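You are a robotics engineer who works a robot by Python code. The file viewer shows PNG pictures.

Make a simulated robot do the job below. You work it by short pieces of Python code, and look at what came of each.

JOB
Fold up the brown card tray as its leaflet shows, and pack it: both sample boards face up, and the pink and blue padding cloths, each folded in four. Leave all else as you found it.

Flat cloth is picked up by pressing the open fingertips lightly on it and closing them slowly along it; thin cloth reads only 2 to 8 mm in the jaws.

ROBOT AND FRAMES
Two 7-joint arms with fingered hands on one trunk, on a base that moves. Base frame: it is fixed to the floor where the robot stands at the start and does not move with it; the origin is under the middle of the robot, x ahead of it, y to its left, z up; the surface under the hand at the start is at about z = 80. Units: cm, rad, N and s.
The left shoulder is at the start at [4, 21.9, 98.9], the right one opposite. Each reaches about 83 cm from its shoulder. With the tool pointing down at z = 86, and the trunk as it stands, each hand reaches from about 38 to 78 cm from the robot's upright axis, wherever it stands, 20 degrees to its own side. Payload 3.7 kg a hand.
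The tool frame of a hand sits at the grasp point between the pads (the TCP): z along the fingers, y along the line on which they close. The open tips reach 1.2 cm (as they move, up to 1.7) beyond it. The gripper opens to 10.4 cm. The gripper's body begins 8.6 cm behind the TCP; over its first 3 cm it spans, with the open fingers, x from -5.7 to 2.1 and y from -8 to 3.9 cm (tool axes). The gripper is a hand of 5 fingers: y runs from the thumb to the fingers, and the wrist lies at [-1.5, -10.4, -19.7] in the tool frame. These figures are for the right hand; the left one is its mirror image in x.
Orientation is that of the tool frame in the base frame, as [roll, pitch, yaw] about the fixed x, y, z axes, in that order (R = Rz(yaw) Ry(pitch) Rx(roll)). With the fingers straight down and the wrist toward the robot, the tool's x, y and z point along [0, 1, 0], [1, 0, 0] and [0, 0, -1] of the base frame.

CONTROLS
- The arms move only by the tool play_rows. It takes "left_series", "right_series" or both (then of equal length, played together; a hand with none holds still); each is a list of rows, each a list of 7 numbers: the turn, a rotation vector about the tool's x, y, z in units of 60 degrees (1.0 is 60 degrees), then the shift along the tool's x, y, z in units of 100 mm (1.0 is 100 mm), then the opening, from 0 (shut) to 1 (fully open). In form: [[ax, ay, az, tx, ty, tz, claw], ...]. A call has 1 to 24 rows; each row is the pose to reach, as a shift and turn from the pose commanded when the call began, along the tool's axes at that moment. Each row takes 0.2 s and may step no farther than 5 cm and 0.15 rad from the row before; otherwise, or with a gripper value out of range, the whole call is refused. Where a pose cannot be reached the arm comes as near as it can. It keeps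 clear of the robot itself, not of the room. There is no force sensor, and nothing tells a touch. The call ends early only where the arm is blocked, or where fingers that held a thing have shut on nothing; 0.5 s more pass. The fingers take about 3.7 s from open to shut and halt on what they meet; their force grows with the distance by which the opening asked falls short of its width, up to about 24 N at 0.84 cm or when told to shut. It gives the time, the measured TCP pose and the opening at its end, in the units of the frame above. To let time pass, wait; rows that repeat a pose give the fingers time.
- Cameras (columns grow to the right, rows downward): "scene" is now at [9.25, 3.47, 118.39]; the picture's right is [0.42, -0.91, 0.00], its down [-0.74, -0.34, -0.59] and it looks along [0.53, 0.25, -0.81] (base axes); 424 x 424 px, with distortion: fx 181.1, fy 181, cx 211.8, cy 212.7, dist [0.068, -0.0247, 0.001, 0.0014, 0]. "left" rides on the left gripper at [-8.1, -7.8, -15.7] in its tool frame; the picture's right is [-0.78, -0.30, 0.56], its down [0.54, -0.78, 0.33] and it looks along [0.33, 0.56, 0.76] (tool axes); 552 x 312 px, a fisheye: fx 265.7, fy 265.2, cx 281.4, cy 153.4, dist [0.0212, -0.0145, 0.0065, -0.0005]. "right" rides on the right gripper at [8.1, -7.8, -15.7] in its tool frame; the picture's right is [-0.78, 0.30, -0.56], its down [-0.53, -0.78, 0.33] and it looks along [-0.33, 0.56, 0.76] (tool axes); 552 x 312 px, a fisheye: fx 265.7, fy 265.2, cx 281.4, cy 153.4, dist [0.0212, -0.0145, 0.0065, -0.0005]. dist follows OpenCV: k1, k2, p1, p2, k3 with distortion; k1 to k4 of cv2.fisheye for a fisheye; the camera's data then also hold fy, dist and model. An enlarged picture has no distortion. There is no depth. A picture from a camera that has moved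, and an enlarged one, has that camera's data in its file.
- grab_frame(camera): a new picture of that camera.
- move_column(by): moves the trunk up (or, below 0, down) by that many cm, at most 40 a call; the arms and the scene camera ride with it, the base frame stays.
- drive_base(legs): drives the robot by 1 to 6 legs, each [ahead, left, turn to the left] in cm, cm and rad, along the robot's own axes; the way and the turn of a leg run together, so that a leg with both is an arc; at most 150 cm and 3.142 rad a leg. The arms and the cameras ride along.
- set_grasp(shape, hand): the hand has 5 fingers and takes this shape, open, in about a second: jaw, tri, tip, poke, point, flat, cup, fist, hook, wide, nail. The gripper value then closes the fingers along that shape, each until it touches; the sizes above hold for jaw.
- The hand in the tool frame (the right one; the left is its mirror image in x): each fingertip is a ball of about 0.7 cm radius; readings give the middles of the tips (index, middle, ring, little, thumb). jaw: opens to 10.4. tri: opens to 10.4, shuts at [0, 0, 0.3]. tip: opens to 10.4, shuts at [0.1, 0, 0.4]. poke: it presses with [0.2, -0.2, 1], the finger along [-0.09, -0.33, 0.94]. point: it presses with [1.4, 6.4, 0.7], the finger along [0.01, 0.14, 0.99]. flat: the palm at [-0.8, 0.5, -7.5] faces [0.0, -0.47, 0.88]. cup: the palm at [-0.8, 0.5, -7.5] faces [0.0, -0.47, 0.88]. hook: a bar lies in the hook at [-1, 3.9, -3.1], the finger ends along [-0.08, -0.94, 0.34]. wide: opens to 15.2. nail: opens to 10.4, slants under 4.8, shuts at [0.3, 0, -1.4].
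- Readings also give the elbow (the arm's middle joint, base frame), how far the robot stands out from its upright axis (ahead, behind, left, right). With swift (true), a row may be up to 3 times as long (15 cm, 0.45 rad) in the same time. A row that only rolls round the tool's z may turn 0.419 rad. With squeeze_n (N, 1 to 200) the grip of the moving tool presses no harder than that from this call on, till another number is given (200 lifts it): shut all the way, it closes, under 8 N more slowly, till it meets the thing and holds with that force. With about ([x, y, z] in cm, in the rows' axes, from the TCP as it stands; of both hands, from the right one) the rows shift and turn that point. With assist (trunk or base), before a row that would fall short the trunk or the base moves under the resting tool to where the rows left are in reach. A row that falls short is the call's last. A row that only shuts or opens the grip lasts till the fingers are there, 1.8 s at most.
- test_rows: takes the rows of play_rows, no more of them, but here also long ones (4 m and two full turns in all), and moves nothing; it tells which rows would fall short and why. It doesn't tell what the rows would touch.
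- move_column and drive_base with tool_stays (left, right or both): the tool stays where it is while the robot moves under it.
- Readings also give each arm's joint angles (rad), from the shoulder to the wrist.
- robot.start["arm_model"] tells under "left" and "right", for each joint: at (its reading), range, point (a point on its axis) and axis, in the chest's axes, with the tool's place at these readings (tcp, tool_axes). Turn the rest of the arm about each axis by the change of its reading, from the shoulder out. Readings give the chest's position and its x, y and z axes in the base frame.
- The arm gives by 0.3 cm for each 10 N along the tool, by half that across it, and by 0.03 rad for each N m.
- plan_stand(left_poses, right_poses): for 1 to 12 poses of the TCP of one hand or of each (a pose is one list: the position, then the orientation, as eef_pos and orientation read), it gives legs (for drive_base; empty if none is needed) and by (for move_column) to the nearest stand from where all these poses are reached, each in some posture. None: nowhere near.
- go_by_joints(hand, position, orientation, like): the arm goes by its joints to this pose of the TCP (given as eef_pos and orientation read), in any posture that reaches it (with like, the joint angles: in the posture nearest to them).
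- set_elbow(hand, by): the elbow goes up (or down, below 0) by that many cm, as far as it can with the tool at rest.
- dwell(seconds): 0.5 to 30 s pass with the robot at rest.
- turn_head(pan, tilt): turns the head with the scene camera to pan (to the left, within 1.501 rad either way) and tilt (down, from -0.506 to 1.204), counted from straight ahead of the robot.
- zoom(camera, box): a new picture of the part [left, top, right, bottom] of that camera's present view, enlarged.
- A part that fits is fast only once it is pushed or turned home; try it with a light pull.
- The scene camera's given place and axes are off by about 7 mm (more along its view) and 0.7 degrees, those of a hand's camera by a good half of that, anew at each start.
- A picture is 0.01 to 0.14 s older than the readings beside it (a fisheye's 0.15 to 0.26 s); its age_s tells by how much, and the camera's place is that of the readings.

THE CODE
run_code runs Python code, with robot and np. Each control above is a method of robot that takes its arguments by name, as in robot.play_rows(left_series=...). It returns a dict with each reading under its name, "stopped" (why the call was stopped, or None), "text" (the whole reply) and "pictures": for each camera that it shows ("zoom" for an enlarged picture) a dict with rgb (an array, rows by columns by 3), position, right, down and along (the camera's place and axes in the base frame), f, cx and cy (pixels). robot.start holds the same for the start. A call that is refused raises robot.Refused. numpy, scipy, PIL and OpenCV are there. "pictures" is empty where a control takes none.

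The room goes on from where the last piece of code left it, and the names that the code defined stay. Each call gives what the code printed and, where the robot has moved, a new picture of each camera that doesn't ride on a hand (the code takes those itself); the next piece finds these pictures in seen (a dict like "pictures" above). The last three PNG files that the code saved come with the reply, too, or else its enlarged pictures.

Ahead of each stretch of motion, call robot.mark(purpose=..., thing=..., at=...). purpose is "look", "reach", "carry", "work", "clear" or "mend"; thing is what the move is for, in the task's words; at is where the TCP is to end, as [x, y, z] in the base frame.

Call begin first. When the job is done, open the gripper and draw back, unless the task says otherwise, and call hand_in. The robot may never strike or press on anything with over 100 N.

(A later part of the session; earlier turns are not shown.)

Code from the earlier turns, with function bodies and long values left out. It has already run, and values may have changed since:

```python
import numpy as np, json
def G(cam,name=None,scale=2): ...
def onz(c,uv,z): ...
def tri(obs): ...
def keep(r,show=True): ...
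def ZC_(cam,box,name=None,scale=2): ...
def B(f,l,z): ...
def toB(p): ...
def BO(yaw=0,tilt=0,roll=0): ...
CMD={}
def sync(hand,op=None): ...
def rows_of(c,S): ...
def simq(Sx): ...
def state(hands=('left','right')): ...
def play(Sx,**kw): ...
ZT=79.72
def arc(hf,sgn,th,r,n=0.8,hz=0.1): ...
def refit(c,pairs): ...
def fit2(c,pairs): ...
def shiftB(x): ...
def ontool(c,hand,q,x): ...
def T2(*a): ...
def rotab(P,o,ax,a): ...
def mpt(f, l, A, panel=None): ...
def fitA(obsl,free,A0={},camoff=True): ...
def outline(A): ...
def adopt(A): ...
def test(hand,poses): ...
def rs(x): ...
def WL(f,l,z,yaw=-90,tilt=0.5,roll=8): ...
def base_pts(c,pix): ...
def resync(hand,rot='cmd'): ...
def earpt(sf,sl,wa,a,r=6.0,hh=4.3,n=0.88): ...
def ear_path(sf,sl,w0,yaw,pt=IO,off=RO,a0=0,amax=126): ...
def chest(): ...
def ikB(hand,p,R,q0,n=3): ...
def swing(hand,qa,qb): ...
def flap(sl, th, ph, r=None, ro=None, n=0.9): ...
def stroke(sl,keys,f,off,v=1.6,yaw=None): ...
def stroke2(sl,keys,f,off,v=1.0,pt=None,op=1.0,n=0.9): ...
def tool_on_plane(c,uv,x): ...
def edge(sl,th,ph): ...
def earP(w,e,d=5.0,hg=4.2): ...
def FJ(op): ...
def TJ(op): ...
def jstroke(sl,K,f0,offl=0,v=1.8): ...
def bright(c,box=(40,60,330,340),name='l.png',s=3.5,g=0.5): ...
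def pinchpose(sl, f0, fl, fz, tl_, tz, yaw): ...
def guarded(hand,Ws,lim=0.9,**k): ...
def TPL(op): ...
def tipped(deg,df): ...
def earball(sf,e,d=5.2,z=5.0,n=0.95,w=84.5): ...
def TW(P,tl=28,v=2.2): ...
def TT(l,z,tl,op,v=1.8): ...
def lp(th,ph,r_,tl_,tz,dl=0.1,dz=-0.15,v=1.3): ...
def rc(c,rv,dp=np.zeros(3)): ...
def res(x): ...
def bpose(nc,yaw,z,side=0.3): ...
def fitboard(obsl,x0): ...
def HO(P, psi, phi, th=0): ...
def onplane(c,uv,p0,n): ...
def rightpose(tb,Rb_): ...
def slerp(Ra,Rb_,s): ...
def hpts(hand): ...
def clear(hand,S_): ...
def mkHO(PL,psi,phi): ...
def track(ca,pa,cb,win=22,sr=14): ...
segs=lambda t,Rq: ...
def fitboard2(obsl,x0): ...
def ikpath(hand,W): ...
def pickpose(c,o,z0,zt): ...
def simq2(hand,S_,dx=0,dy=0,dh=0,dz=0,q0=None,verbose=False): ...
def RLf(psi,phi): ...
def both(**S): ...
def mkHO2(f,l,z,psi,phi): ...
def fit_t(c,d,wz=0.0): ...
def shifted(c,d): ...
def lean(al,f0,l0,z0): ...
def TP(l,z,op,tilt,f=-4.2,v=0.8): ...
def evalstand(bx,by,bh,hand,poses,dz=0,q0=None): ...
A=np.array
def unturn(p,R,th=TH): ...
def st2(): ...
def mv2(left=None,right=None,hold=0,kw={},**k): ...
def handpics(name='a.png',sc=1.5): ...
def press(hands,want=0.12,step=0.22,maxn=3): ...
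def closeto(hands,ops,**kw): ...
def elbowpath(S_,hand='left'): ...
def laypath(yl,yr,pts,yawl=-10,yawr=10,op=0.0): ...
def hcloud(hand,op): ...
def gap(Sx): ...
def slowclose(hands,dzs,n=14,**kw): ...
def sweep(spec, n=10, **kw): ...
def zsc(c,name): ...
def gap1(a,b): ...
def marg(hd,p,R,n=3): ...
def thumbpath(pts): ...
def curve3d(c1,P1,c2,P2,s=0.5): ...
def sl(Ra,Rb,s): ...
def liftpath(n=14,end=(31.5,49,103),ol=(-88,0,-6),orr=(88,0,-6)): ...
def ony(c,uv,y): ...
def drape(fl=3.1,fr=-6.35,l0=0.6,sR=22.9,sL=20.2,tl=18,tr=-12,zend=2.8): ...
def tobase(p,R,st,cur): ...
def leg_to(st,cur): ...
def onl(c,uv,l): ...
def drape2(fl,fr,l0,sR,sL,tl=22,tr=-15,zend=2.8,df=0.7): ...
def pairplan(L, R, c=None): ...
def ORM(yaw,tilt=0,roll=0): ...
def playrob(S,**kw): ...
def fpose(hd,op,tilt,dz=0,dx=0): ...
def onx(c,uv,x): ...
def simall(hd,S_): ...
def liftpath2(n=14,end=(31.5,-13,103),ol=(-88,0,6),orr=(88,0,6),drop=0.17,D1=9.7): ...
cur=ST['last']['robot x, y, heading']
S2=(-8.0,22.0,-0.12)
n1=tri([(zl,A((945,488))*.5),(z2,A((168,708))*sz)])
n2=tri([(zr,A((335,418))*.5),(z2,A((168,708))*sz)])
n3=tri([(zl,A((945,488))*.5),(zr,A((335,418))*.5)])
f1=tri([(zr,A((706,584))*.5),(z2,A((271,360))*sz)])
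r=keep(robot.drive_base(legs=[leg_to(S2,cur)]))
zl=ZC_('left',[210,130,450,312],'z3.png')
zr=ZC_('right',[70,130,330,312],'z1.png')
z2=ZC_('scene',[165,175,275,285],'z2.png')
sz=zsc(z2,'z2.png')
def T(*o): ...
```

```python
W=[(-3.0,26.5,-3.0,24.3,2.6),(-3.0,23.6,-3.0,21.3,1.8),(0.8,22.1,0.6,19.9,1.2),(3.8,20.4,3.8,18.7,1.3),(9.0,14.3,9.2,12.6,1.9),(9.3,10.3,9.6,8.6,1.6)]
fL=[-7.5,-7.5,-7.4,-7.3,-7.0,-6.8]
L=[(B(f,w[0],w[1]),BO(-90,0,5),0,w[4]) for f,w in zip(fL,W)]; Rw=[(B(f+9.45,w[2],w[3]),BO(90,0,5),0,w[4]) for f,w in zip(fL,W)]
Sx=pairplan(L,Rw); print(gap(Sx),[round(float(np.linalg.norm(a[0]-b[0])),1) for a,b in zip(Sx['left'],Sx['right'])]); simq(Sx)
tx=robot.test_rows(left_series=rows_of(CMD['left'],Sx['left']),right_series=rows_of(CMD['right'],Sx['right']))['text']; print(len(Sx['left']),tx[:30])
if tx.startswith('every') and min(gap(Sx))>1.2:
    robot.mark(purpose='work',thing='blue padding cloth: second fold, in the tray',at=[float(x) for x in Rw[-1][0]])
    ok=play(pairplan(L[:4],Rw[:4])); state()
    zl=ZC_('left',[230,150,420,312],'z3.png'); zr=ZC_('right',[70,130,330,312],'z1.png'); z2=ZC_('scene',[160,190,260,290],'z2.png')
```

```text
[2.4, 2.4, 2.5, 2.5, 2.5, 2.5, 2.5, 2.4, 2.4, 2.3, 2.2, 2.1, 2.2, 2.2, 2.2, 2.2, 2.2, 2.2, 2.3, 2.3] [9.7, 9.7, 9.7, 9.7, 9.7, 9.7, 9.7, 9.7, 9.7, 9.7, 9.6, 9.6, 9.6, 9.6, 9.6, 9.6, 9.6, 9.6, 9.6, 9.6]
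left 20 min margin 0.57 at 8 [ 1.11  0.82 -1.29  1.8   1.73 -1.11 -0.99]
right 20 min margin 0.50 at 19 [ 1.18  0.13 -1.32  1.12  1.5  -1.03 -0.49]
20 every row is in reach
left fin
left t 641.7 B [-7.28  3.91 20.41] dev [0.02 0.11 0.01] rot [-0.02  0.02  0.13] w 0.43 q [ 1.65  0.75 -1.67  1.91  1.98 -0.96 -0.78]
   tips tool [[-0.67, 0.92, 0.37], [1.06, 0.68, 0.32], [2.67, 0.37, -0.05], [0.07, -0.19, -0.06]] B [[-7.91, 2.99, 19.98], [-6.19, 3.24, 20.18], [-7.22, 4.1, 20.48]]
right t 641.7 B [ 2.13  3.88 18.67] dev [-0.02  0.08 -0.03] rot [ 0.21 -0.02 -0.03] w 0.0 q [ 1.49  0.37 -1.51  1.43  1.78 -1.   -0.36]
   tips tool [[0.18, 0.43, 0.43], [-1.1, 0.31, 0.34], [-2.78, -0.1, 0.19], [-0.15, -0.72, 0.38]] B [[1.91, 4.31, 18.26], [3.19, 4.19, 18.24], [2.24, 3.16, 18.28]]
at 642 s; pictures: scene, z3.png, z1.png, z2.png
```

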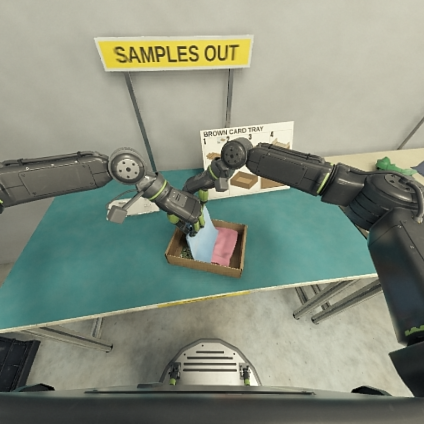

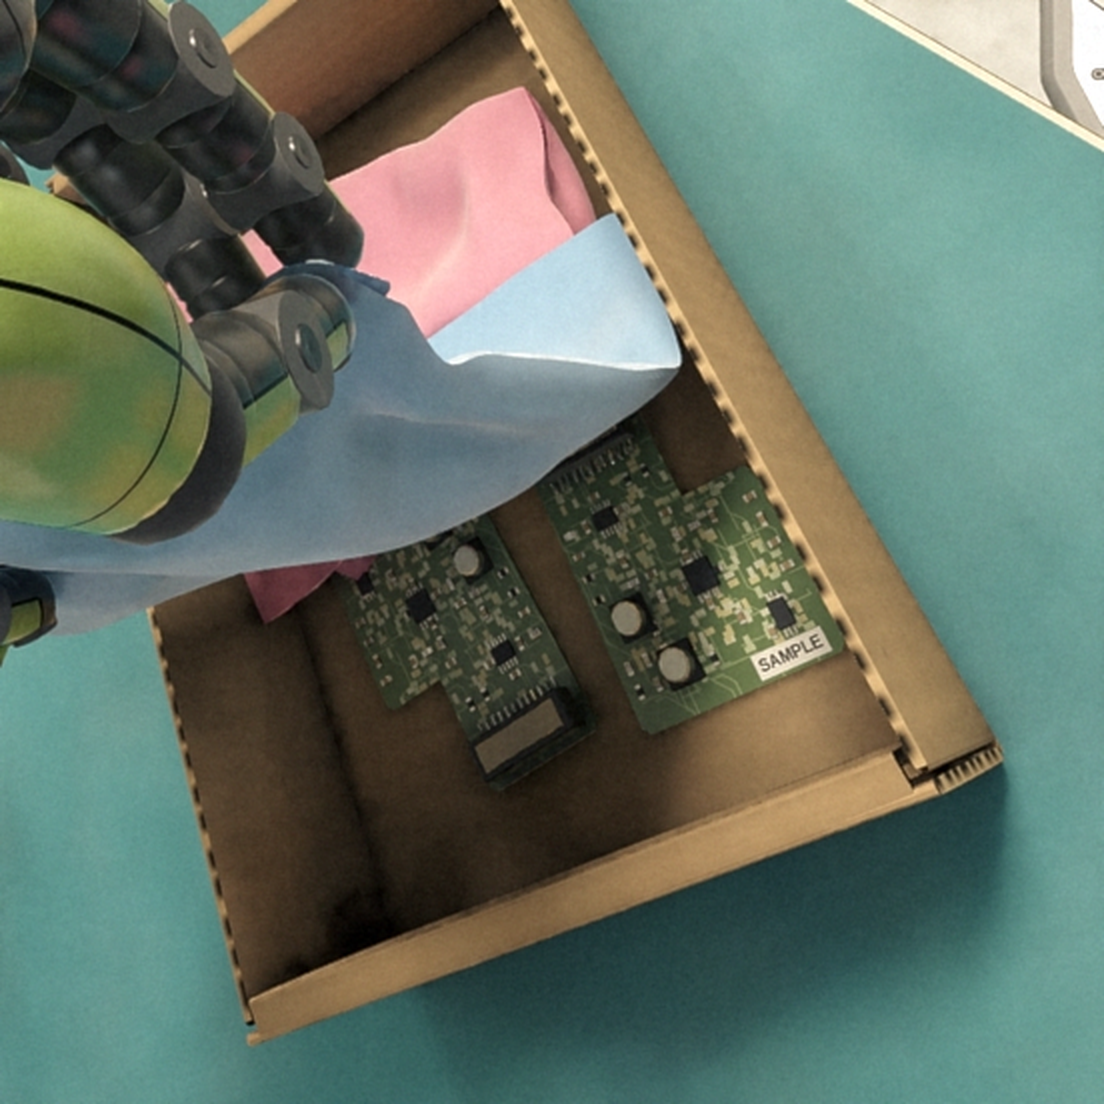

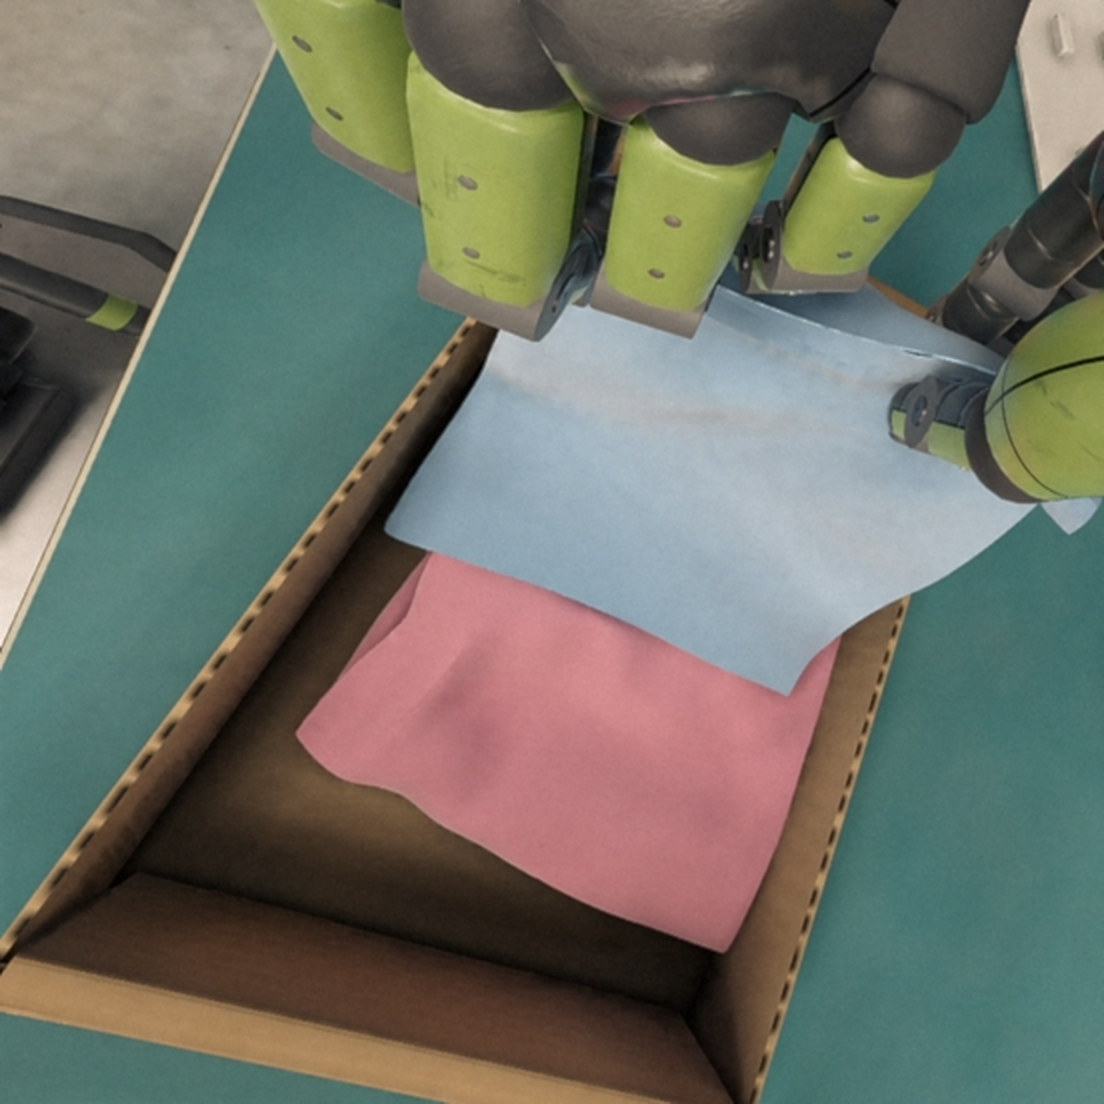

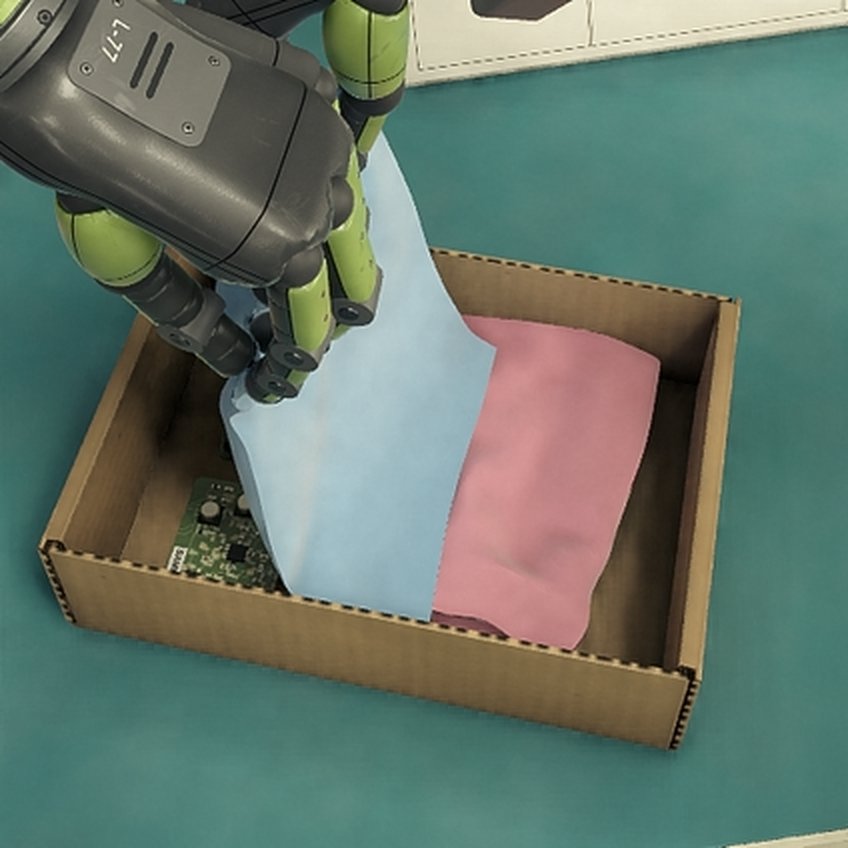

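```python
import inspect
import dis
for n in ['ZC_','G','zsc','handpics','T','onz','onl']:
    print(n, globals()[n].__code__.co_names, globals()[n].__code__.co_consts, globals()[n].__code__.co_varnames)
cs=G('scene','s.png',2)
cl=G('left','l.png',2)
cr=G('right','r.png',2)
```

```text
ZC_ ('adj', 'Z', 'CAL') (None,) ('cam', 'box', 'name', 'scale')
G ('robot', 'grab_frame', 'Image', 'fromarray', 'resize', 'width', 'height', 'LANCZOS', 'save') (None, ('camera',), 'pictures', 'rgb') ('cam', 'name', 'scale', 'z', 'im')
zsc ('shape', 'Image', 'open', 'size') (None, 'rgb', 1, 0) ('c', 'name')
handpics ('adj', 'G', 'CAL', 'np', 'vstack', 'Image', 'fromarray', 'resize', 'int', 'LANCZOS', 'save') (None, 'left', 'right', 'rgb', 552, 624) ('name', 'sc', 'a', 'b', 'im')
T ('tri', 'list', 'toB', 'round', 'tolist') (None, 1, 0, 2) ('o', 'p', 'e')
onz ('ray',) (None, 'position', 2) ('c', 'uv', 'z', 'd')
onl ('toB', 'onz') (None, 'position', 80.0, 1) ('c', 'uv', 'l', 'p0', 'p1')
at 642 s; pictures: s.png, l.png, r.png
```

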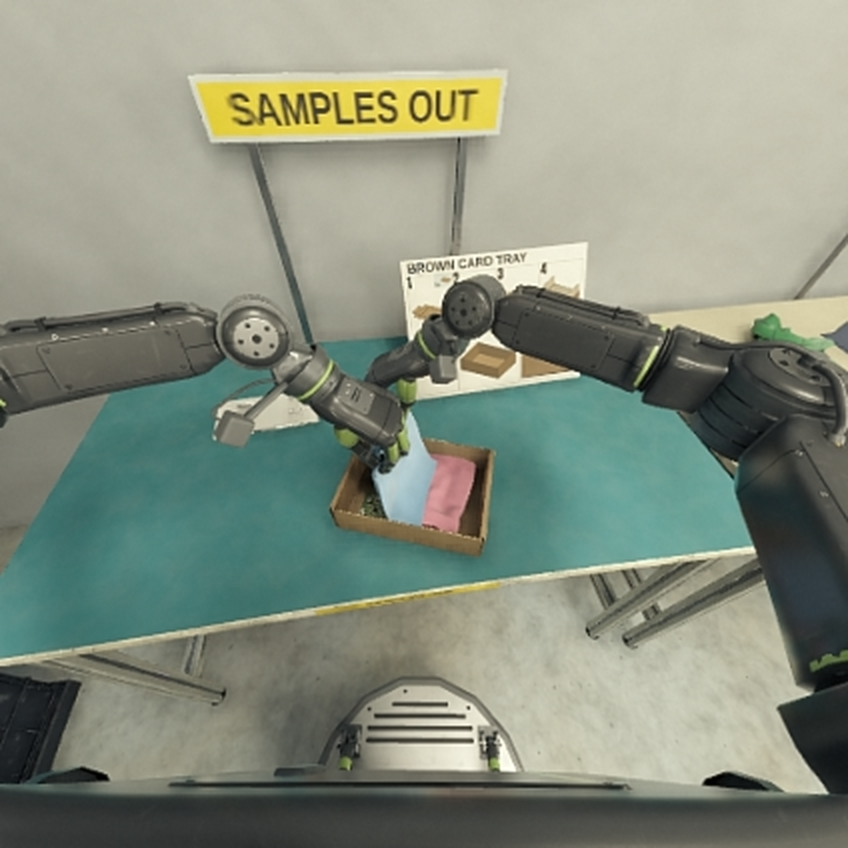

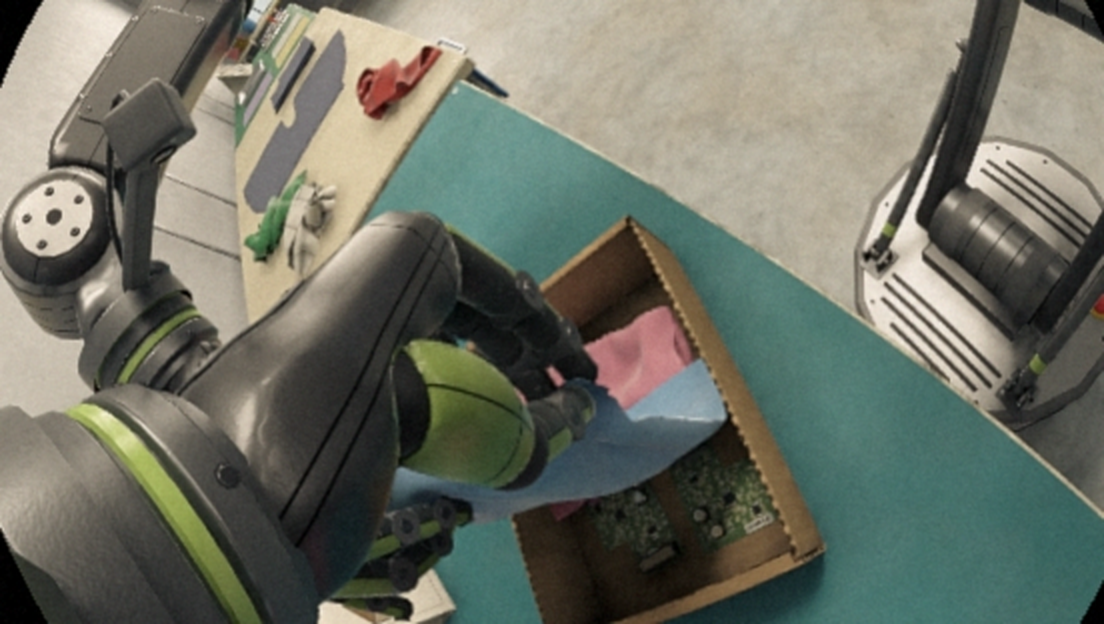

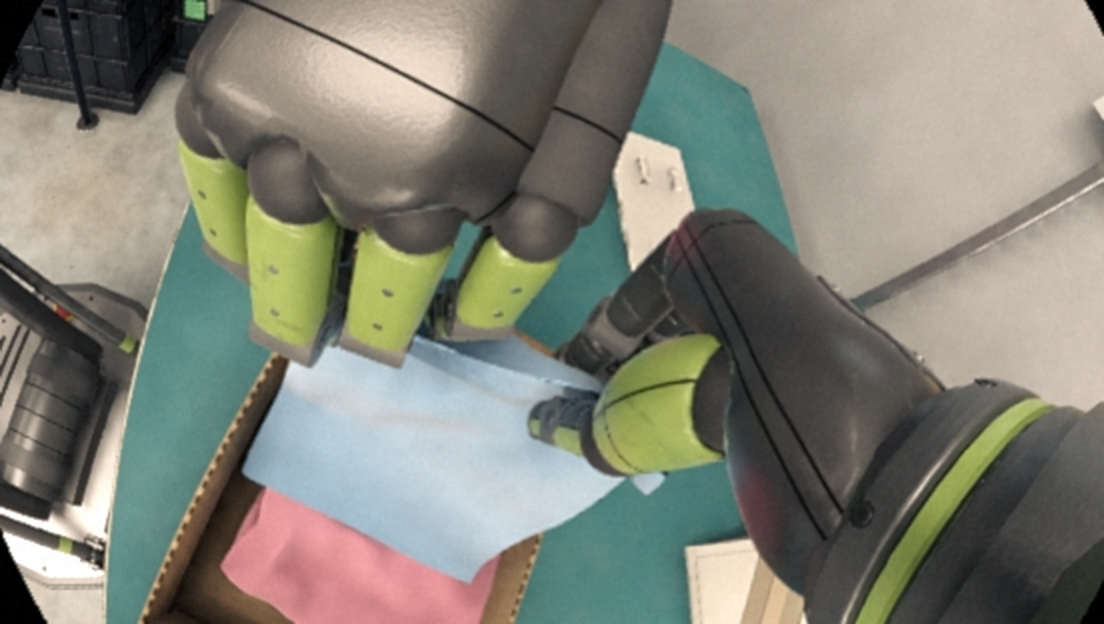

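```python
zl=ZC_('left',[240,120,440,310],'z1.png',2)
zr=ZC_('right',[90,130,320,312],'z3.png',2)
z2=ZC_('scene',[155,195,255,285],'z2.png',2)
print(zsc(zl,'z1.png'),zsc(zr,'z3.png'),zsc(z2,'z2.png'))
```

```text
0.5 0.5 0.5
at 642 s; pictures: z1.png, z3.png, z2.png
```

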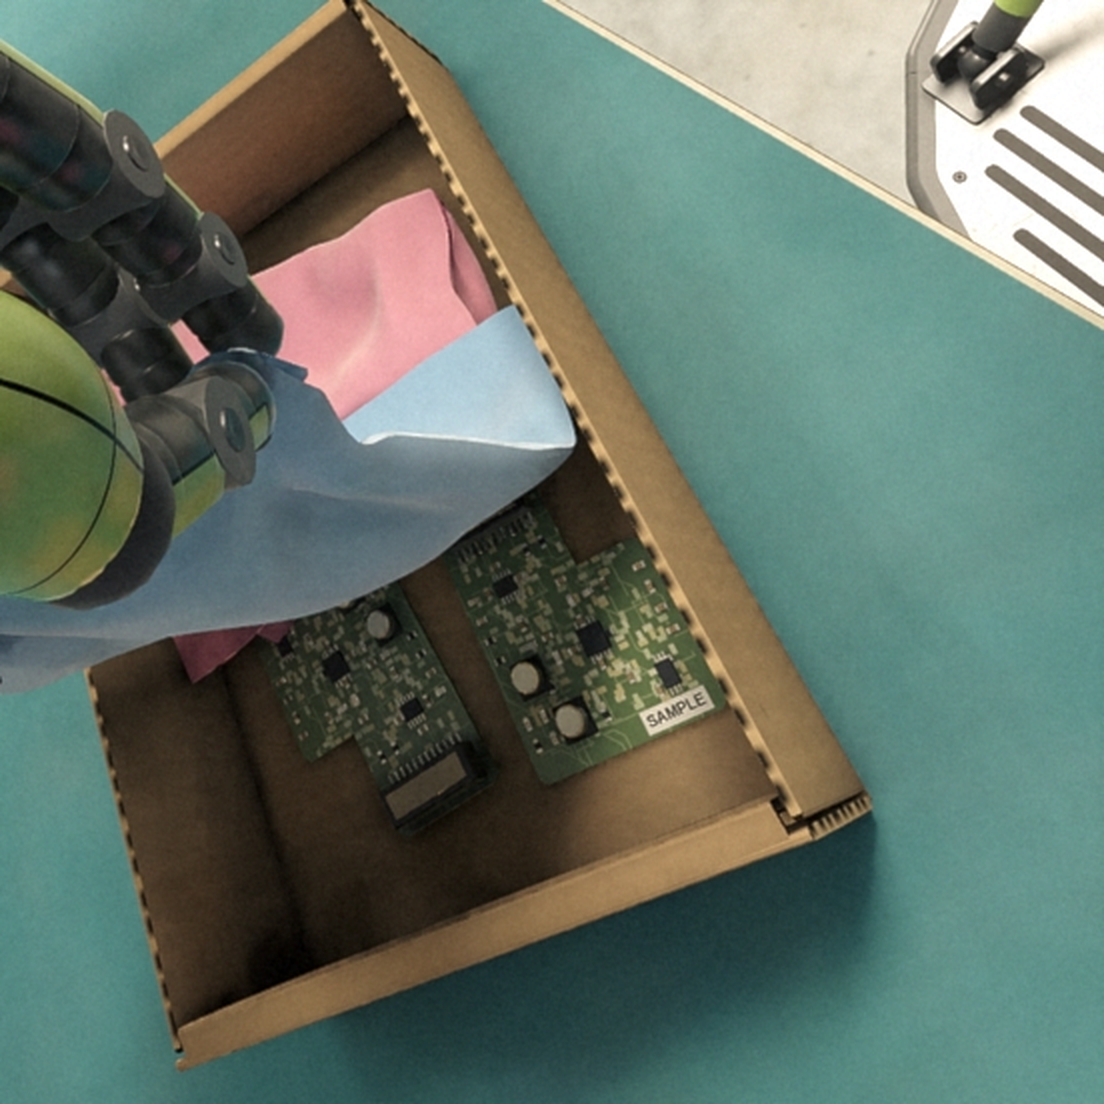

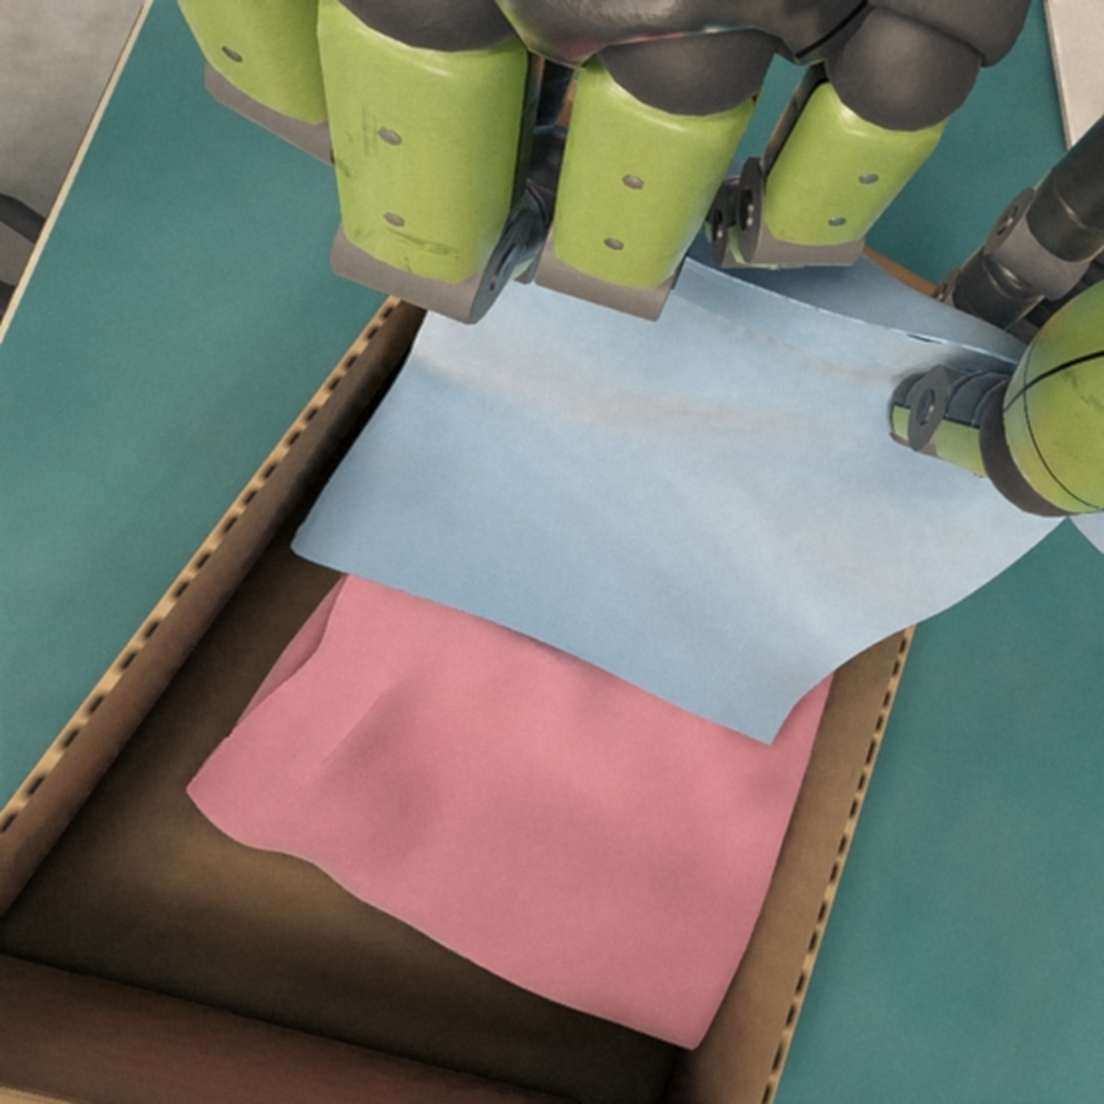

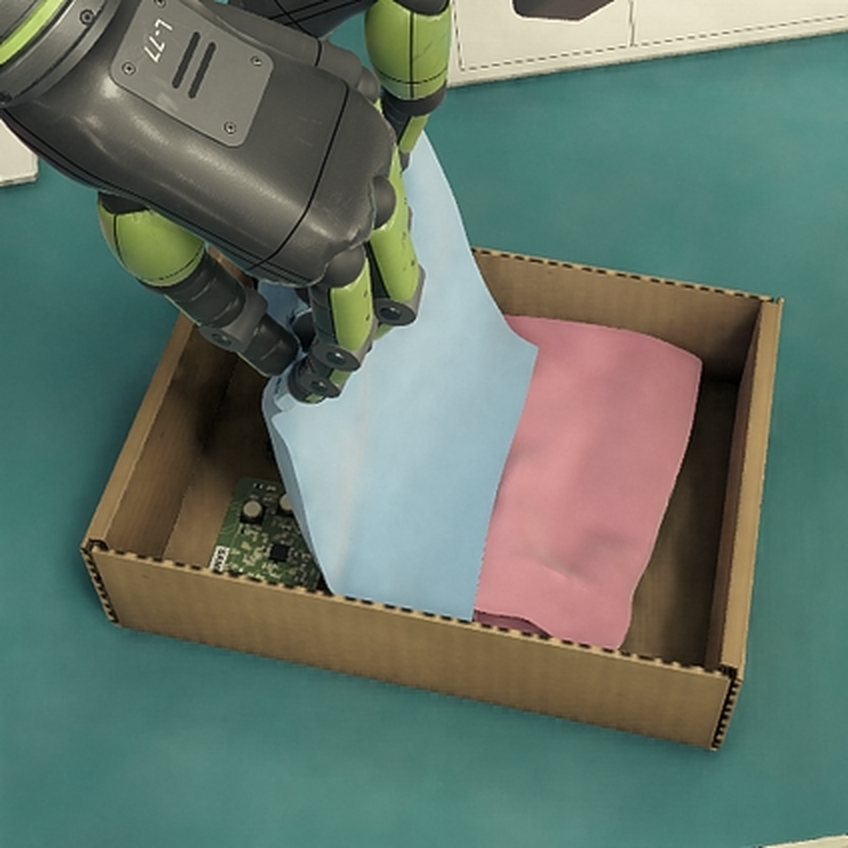

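```python
h=lambda u,v:(u*0.5,v*0.5)
print('near',T((zl,h(515,305)),(zr,h(292,548))))
print('far',T((z2,h(538,348)),(zr,h(771,744))))
print('pink near',T((zl,h(431,189)),(zr,h(188,793))))
print('pink far',T((z2,h(702,360)),(zr,h(698,1050))))
for uv in [(473,620),(490,520),(520,410)]:
    print(uv,[np.round(toB(onz(z2,h(*uv),ZT+z)),1) for z in (2,3)])
st2()
```

```text
near ([-7.6, -2.4, 2.8], np.float64(0.18))
far ([8.2, -2.4, 0.6], np.float64(0.04))
pink near ([-6.4, -8.2, 1.4], np.float64(0.1))
pink far ([9.4, -10.3, 0.4], np.float64(0.09))
(473, 620) [array([-6.8, -2.5,  2. ]), array([-7.3, -2.6,  3. ])]
(490, 520) [array([-2.1, -2.2,  2. ]), array([-2.7, -2.3,  3. ])]
(520, 410) [array([ 3.7, -2.4,  2. ]), array([ 3. , -2.5,  3. ])]
left t 641.7 [ 32.94  24.33 100.13] dev [0.06 0.1  0.01] w 0.43 elbow [25.01, 61.51, 121.8] q [ 1.65  0.75 -1.67  1.91  1.98 -0.96 -0.78]
    tips [[32.05, 23.66, 99.7], [33.75, 23.34, 99.9], [35.34, 23.14, 100.41], [33.06, 24.49, 100.2]]
right t 641.7 [41.85 21.32 98.39] dev [ 0.    0.09 -0.03] w 0.0 elbow [22.52, -12.3, 117.62] q [ 1.48  0.37 -1.51  1.43  1.78 -1.   -0.36]
    tips [[41.78, 21.8, 97.98], [42.96, 21.28, 97.96], [44.43, 20.35, 97.96], [41.73, 20.6, 98.0]]
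at 642 s; pictures: none, as the robot has not moved
```

```python
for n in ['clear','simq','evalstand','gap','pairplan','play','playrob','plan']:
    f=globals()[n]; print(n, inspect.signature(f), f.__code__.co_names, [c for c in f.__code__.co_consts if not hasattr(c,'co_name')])
for hd in ('left','right'):
    for tl in (0,(-15 if hd=='left' else 22)):
        R_=BO(-90 if hd=='left' else 90,tl,1.5)
        M=np.array([toB(B(0,0,0)+R_[:,i])-toB(B(0,0,0)) for i in range(3)])
        print(hd,tl,np.round(M,2).tolist())
print(FJ(0),TJ(0),FJ(0.4),TJ(0.4))
```

```text
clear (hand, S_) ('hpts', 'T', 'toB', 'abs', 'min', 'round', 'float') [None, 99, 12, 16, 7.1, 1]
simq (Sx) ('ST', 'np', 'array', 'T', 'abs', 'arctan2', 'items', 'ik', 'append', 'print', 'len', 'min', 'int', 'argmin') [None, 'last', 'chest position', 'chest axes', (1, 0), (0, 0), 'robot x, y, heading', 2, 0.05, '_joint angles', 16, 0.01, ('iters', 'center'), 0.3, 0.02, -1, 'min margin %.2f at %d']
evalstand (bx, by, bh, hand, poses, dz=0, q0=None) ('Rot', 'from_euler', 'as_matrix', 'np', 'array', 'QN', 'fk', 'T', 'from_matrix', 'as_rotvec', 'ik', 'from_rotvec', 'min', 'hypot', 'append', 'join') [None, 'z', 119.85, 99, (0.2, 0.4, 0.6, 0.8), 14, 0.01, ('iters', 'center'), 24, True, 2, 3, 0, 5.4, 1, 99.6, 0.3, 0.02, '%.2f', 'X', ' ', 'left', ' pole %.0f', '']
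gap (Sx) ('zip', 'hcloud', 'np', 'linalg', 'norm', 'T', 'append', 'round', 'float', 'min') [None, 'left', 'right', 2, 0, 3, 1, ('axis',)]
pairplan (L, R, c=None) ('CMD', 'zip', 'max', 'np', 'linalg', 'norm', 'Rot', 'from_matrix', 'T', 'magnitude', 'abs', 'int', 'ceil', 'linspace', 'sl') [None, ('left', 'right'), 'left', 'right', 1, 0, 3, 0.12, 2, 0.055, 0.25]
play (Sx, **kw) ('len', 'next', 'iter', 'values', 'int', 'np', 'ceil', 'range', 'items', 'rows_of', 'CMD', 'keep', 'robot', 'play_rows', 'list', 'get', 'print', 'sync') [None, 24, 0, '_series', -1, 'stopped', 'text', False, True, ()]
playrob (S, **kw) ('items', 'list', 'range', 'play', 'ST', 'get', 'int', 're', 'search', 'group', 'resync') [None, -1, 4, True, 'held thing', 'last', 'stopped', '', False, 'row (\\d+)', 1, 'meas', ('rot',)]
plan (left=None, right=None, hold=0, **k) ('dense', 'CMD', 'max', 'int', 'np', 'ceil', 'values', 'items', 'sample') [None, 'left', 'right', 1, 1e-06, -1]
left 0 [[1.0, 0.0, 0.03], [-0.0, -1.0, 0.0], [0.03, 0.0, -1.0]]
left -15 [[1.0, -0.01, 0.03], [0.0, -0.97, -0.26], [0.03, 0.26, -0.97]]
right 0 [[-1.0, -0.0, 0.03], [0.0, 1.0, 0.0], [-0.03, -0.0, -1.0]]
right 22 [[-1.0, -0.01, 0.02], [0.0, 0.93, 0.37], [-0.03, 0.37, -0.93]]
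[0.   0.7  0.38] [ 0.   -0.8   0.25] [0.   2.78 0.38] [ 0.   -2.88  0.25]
at 642 s; pictures: none, as the robot has not moved
```

```python
L1=[(B(-7.1,6.7,16.3),BO(-90,0,5),0,1.4),(B(-6.8,8.5,11.7),BO(-90,0,5),0,1.4)]
R1=[(B(2.35,6.8,14.4),BO(90,0,5),0,1.4),(B(2.6,8.7,9.6),BO(90,0,5),0,1.4)]
L2=[(B(-6.5,5.6,9.9),BO(-90,-6,4),0,1.2),(B(-6.25,2.7,7.3),BO(-90,-12,2.5),0,1.2),(B(-6.1,0.4,4.7),BO(-90,-15,1.5),0,1.1)]
R2=[(B(2.8,6.4,8.2),BO(90,8,4),0,1.2),(B(2.95,4.3,6.3),BO(90,17,2.5),0,1.2),(B(3.0,2.8,4.5),BO(90,22,1.5),0,1.1)]
Sx=pairplan(L1+L2,R1+R2)
print(len(Sx['left']),'gap',gap(Sx))
for hd in Sx: print(hd,clear(hd,Sx[hd]))
simq(Sx)
r=robot.test_rows(left_series=rows_of(CMD['left'],Sx['left'])[:24],right_series=rows_of(CMD['right'],Sx['right'])[:24]); print(r['text'][:600])
```

```text
18 gap [2.2, 2.2, 2.3, 2.3, 2.3, 2.4, 2.4, 2.4, 2.4, 2.3, 2.3, 2.2, 2.1, 2.1, 2.0, 1.8, 1.7, 1.4]
left -4.9
right -5.8
left 18 min margin 0.58 at 0 [ 1.17  0.45 -1.5   1.68  1.4  -1.17 -0.61]
right 18 min margin 0.54 at 7 [ 0.82  0.42 -1.05  1.36  1.66 -0.79 -0.94]
every row is in reach
left fingertips at the last pose, as now bent (base frame): [[32.0, 20.1, 83.8], [33.8, 19.8, 84.0], [35.4, 19.4, 84.4], [36.7, 18.6, 85.6], [33.0, 20.9, 84.5]]
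right fingertips at the last pose, as now bent (base frame): [[42.4, 20.6, 84.0], [43.6, 20.1, 83.9], [45.0, 19.2, 84.0], [47.6, 22.1, 86.9], [42.4, 19.4, 83.6]]
at 642 s; pictures: scene
```

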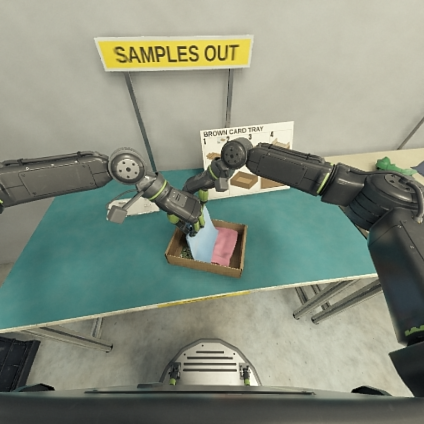

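```python
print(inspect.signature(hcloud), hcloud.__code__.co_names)
def wallclr(hd,S_):
    out=[]
    for s in S_:
        c=hcloud(hd,s[0],s[1],s[2]) if len(inspect.signature(hcloud).parameters)>3 else hcloud(hd,s)
        c=np.array(c)
        P=np.array([toB(x[:3]) for x in c]); r=c[:,3] if c.shape[1]>3 else np.full(len(c),0.8)
        dz=np.maximum(P[:,2]-7.0,0)
        d=np.minimum.reduce([P[:,0]+8.4,9.0-P[:,0],11.9-P[:,1],P[:,1]+12.15])
        dd=np.where(dz>0,np.hypot(np.where(d>0,d,np.maximum(-d-0.5,0)),dz),d)-r
        out.append((round(float(dd.min()),1),round(float((P[:,2]-r).min()),1)))
    return out
try:
    for hd in Sx: print(hd,wallclr(hd,Sx[hd]))
except Exception as e: print('ERR',e)
```

```text
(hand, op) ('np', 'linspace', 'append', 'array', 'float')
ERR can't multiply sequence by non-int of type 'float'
at 642 s; pictures: none, as the robot has not moved
```

```python
c=hcloud('right',0); print(np.shape(c)); print(np.round(c,1)[:60])
def wallclr(hd,S_):
    out=[]
    for s in S_:
        c=np.array(hcloud(hd,s[2]))
        P=np.array([toB(s[0]+s[1]@x[:3]) for x in c]); r=c[:,3]
        dz=np.maximum(P[:,2]-7.0,0)
        d=np.minimum.reduce([P[:,0]+8.4,9.0-P[:,0],11.9-P[:,1],P[:,1]+12.15])
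        dd=np.where(dz>0,np.hypot(np.where(d>0,d,np.maximum(-d-0.5,0)),dz),d)-r
        out.append((round(float(dd.min()),1),round(float((P[:,2]-r).min()),1)))
    return out
for hd in Sx: print(hd,wallclr(hd,Sx[hd]))
```

```text
(52, 4)
[[ -5.3   0.7   0.    0.6]
 [ -5.3   3.   -3.5   0.6]
 [ -5.3   3.4  -8.5   0.6]
 [ -5.3   0.   -8.5   0.6]
 [ -5.3  -2.  -12.    0.6]
 [ -5.3  -6.  -12.    0.6]
 [ -5.3   1.  -12.    0.6]
 [ -5.3  -4.  -16.    0.6]
 [ -5.3  -9.  -15.    0.6]
 [ -3.5   0.7   0.    0.6]
 [ -3.5   3.   -3.5   0.6]
 [ -3.5   3.4  -8.5   0.6]
 [ -3.5   0.   -8.5   0.6]
 [ -3.5  -2.  -12.    0.6]
 [ -3.5  -6.  -12.    0.6]
 [ -3.5   1.  -12.    0.6]
 [ -3.5  -4.  -16.    0.6]
 [ -3.5  -9.  -15.    0.6]
 [ -1.7   0.7   0.    0.6]
 [ -1.7   3.   -3.5   0.6]
 [ -1.7   3.4  -8.5   0.6]
 [ -1.7   0.   -8.5   0.6]
 [ -1.7  -2.  -12.    0.6]
 [ -1.7  -6.  -12.    0.6]
 [ -1.7   1.  -12.    0.6]
 [ -1.7  -4.  -16.    0.6]
 [ -1.7  -9.  -15.    0.6]
 [  0.1   0.7   0.    0.6]
 [  0.1   3.   -3.5   0.6]
 [  0.1   3.4  -8.5   0.6]
 [  0.1   0.   -8.5   0.6]
 [  0.1  -2.  -12.    0.6]
 [  0.1  -6.  -12.    0.6]
 [  0.1   1.  -12.    0.6]
 [  0.1  -4.  -16.    0.6]
 [  0.1  -9.  -15.    0.6]
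 [  1.9   0.7   0.    0.6]
 [  1.9   3.   -3.5   0.6]
 [  1.9   3.4  -8.5   0.6]
 [  1.9   0.   -8.5   0.6]
 [  1.9  -2.  -12.    0.6]
 [  1.9  -6.  -12.    0.6]
 [  1.9   1.  -12.    0.6]
 [  1.9  -4.  -16.    0.6]
 [  1.9  -9.  -15.    0.6]
 [  0.   -0.8   0.    0.8]
 [  0.   -2.2  -2.5   1. ]
 [  0.5  -3.5  -6.    1.3]
 [  1.   -2.5  -8.5   1.7]
 [  8.4  -8.4 -16.5   2.4]
 [  5.   -9.  -18.    1. ]
 [ -1.5 -10.4 -19.7   4.8]]
left [(11.6, 18.6), (10.6, 17.6), (9.6, 16.5), (8.5, 15.5), (7.4, 14.4), (6.2, 13.2), (5.1, 12.1), (3.9, 10.9), (3.3, 10.3), (2.7, 9.7), (2.1, 9.1), (1.4, 8.4), (0.8, 7.8), (0.2, 7.1), (-0.3, 6.5), (-0.3, 5.6), (-0.2, 4.7), (-0.2, 3.9)]
right [(9.7, 16.6), (8.6, 15.5), (7.5, 14.4), (6.5, 13.3), (5.3, 12.1), (4.1, 10.9), (2.9, 9.7), (1.8, 8.5), (1.4, 8.1), (1.1, 7.7), (0.7, 7.3), (0.4, 6.8), (0.2, 6.3), (0.2, 5.8), (0.2, 5.3), (0.1, 4.6), (0.1, 4.0), (0.1, 3.4)]
at 642 s; pictures: none, as the robot has not moved
```

```python
robot.mark(purpose='work',thing='blue padding cloth',at=[float(x) for x in L1[-1][0]])
Sx=pairplan(L1,R1)
print(play(Sx))
st2()
zl=ZC_('left',[220,60,470,310],'z1.png',2)
zr=ZC_('right',[60,100,340,312],'z3.png',2)
z2=ZC_('scene',[155,195,255,285],'z2.png',2)
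```

```text
True
left t 643.8 [34.85 28.64 91.44] dev [0.   0.11 0.02] w 0.43 elbow [23.5, 63.5, 117.79] q [ 1.49  0.83 -1.74  1.83  1.95 -0.88 -1.01]
    tips [[33.96, 27.97, 91.01], [35.67, 27.65, 91.21], [37.25, 27.45, 91.72], [34.97, 28.8, 91.51]]
right t 643.8 [43.88 25.83 89.35] dev [0.05 0.09 0.03] w 0.0 elbow [23.71, -6.71, 112.9] q [ 1.35  0.19 -1.57  1.19  1.74 -0.88 -0.47]
    tips [[43.81, 26.31, 88.94], [44.99, 25.79, 88.92], [46.46, 24.87, 88.92], [43.76, 25.11, 88.96]]
at 647 s; pictures: scene, z1.png, z3.png, z2.png
```

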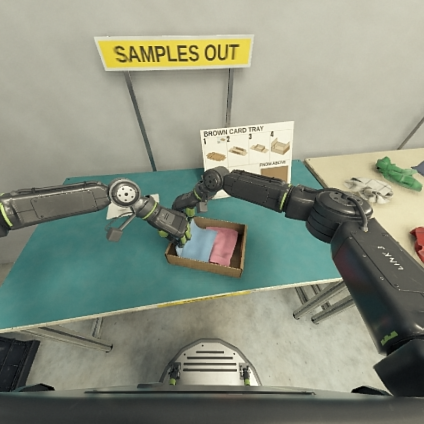

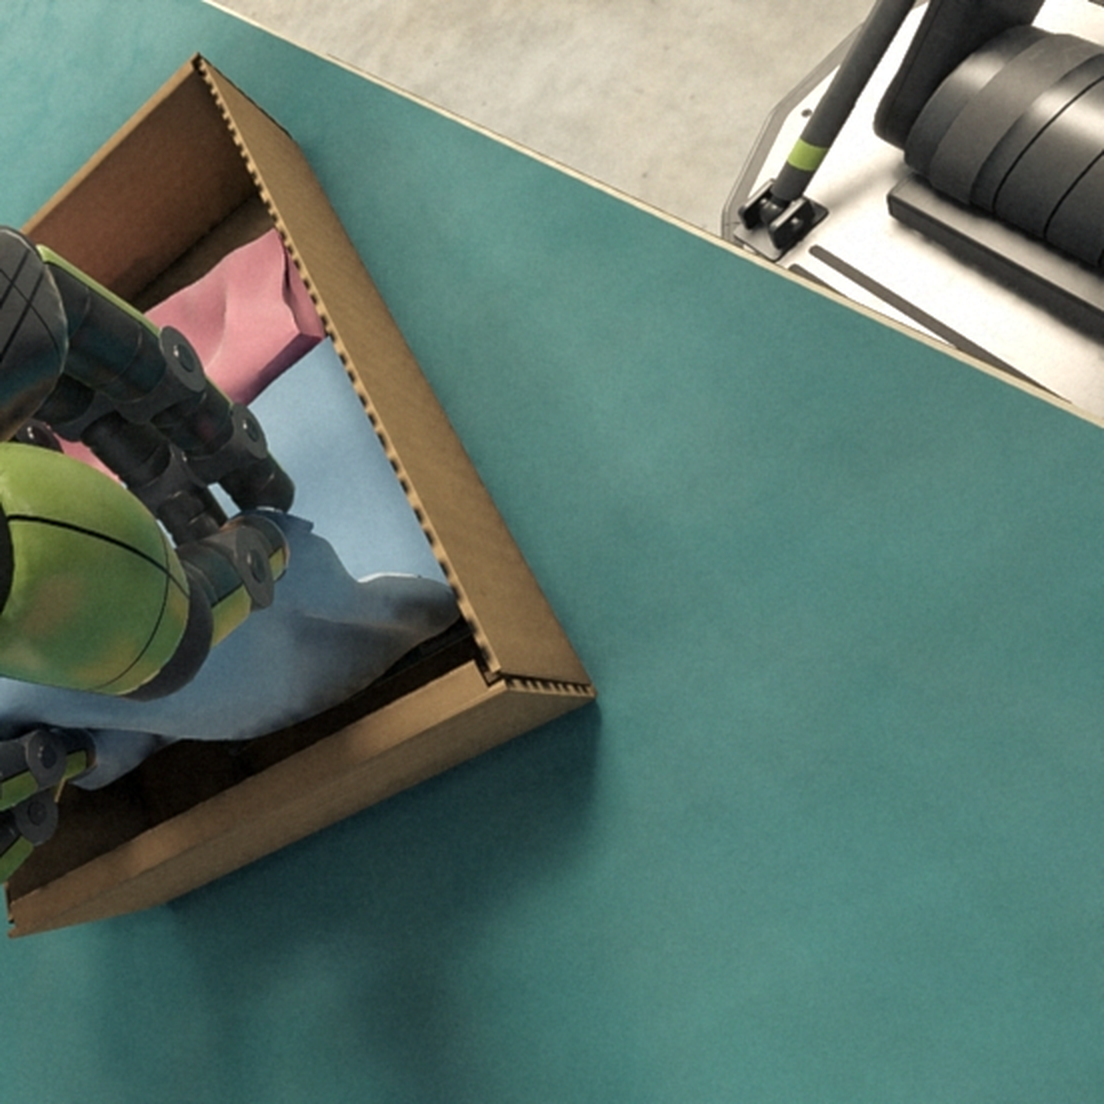

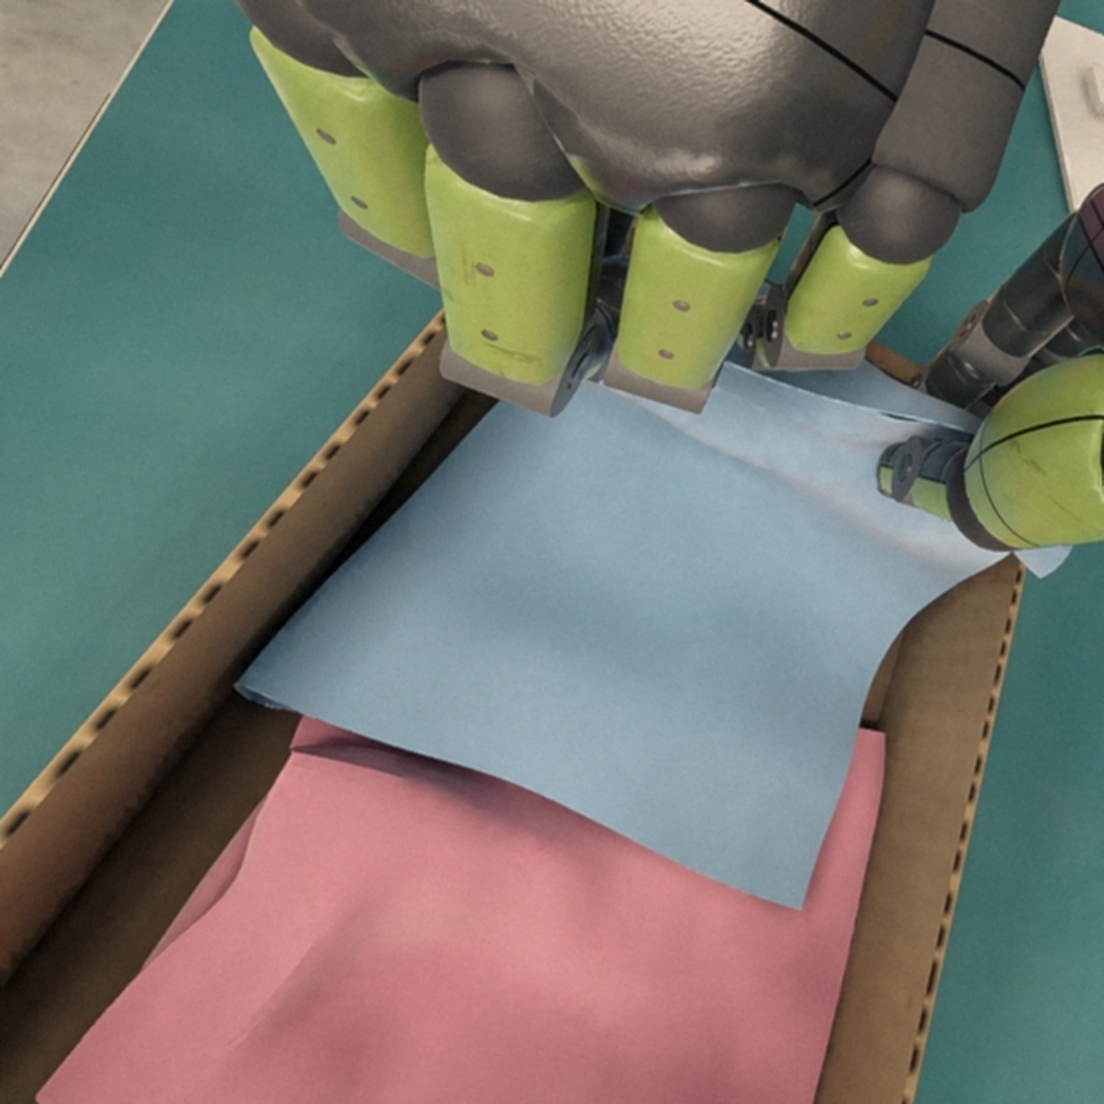

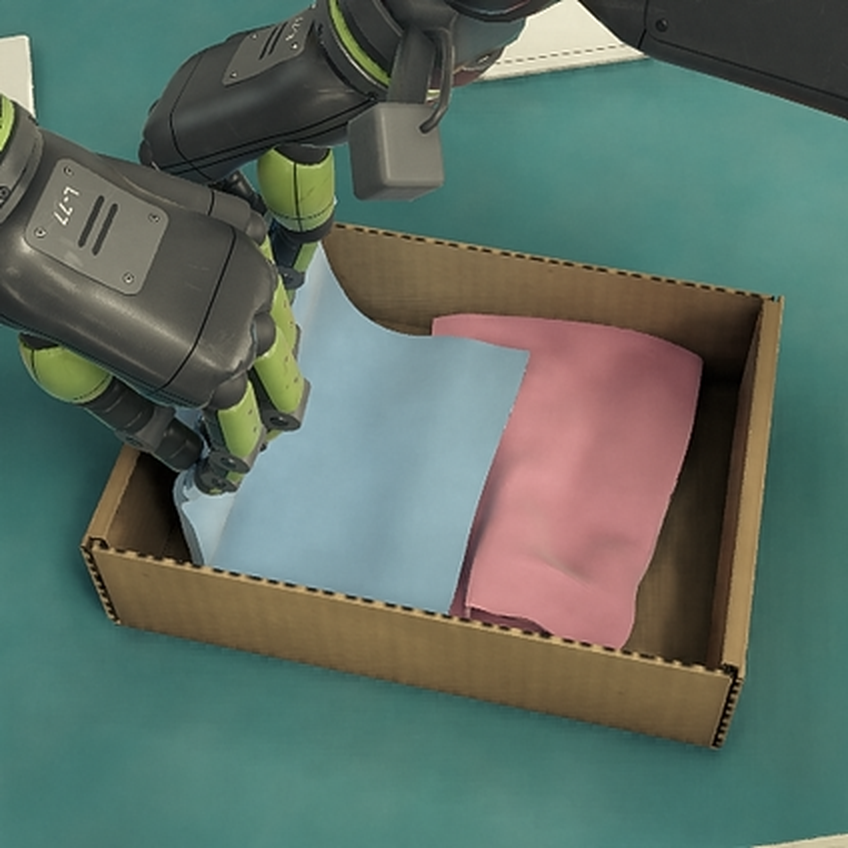

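```python
print('far',T((z2,h(528,350)),(zr,h(802,908))))
for z in (1.5,2,2.5,3):
    print(z,'near zr',np.round(toB(onz(zr,h(236,686),ZT+z)),1),'far zr',np.round(toB(onz(zr,h(802,908),ZT+z)),1),'far z2',np.round(toB(onz(z2,h(528,350),ZT+z)),1),
      'edge z2',np.round(toB(onz(z2,h(449,612),ZT+z)),1),np.round(toB(onz(z2,h(480,480),ZT+z)),1),'zl',np.round(toB(onz(zl,h(328,338),ZT+z)),1),np.round(toB(onz(zl,h(252,402),ZT+z)),1))
print('pink far-left corner',T((z2,h(433,319)),(zr,h(884,731))))
for z in (1,2,3):
    print(z,'bend zl',np.round(toB(onz(zl,h(455,620),ZT+z)),1),np.round(toB(onz(zl,h(350,690),ZT+z)),1),np.round(toB(onz(zl,h(250,738),ZT+z)),1))
```

```text
far ([7.4, -2.1, 1.4], np.float64(0.13))
1.5 near zr [-8.4 -1.5  1.5] far zr [ 7.5 -2.2  1.5] far z2 [ 7.3 -2.   1.5] edge z2 [-6.5 -1.3  1.5] [-0.1 -1.3  1.5] zl [-6.7 -1.8  1.5] [-2.7 -1.6  1.5]
2 near zr [-8.3 -1.5  2. ] far zr [ 7.3 -2.1  2. ] far z2 [ 6.9 -2.1  2. ] edge z2 [-6.7 -1.4  2. ] [-0.4 -1.3  2. ] zl [-6.9 -1.4  2. ] [-3.  -1.2  2. ]
2.5 near zr [-8.2 -1.4  2.5] far zr [ 7.  -2.1  2.5] far z2 [ 6.6 -2.1  2.5] edge z2 [-7.  -1.5  2.5] [-0.7 -1.4  2.5] zl [-7.1 -1.1  2.5] [-3.3 -0.8  2.5]
3 near zr [-8.1 -1.4  3. ] far zr [ 6.8 -2.   3. ] far z2 [ 6.2 -2.2  3. ] edge z2 [-7.2 -1.5  3. ] [-0.9 -1.5  3. ] zl [-7.3 -0.7  3. ] [-3.5 -0.5  3. ]
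pink far-left corner ([9.1, 3.0, 0.2], np.float64(0.06))
1 bend zl [-6.3  9.4  1. ] [-2.   9.7  1. ] [2.4 9.5 1. ]
2 bend zl [-6.7  9.6  2. ] [-2.5 10.   2. ] [1.7 9.8 2. ]
3 bend zl [-7.1  9.9  3. ] [-3.1 10.2  3. ] [ 1.  10.1  3. ]
at 647 s; pictures: none, as the robot has not moved
```

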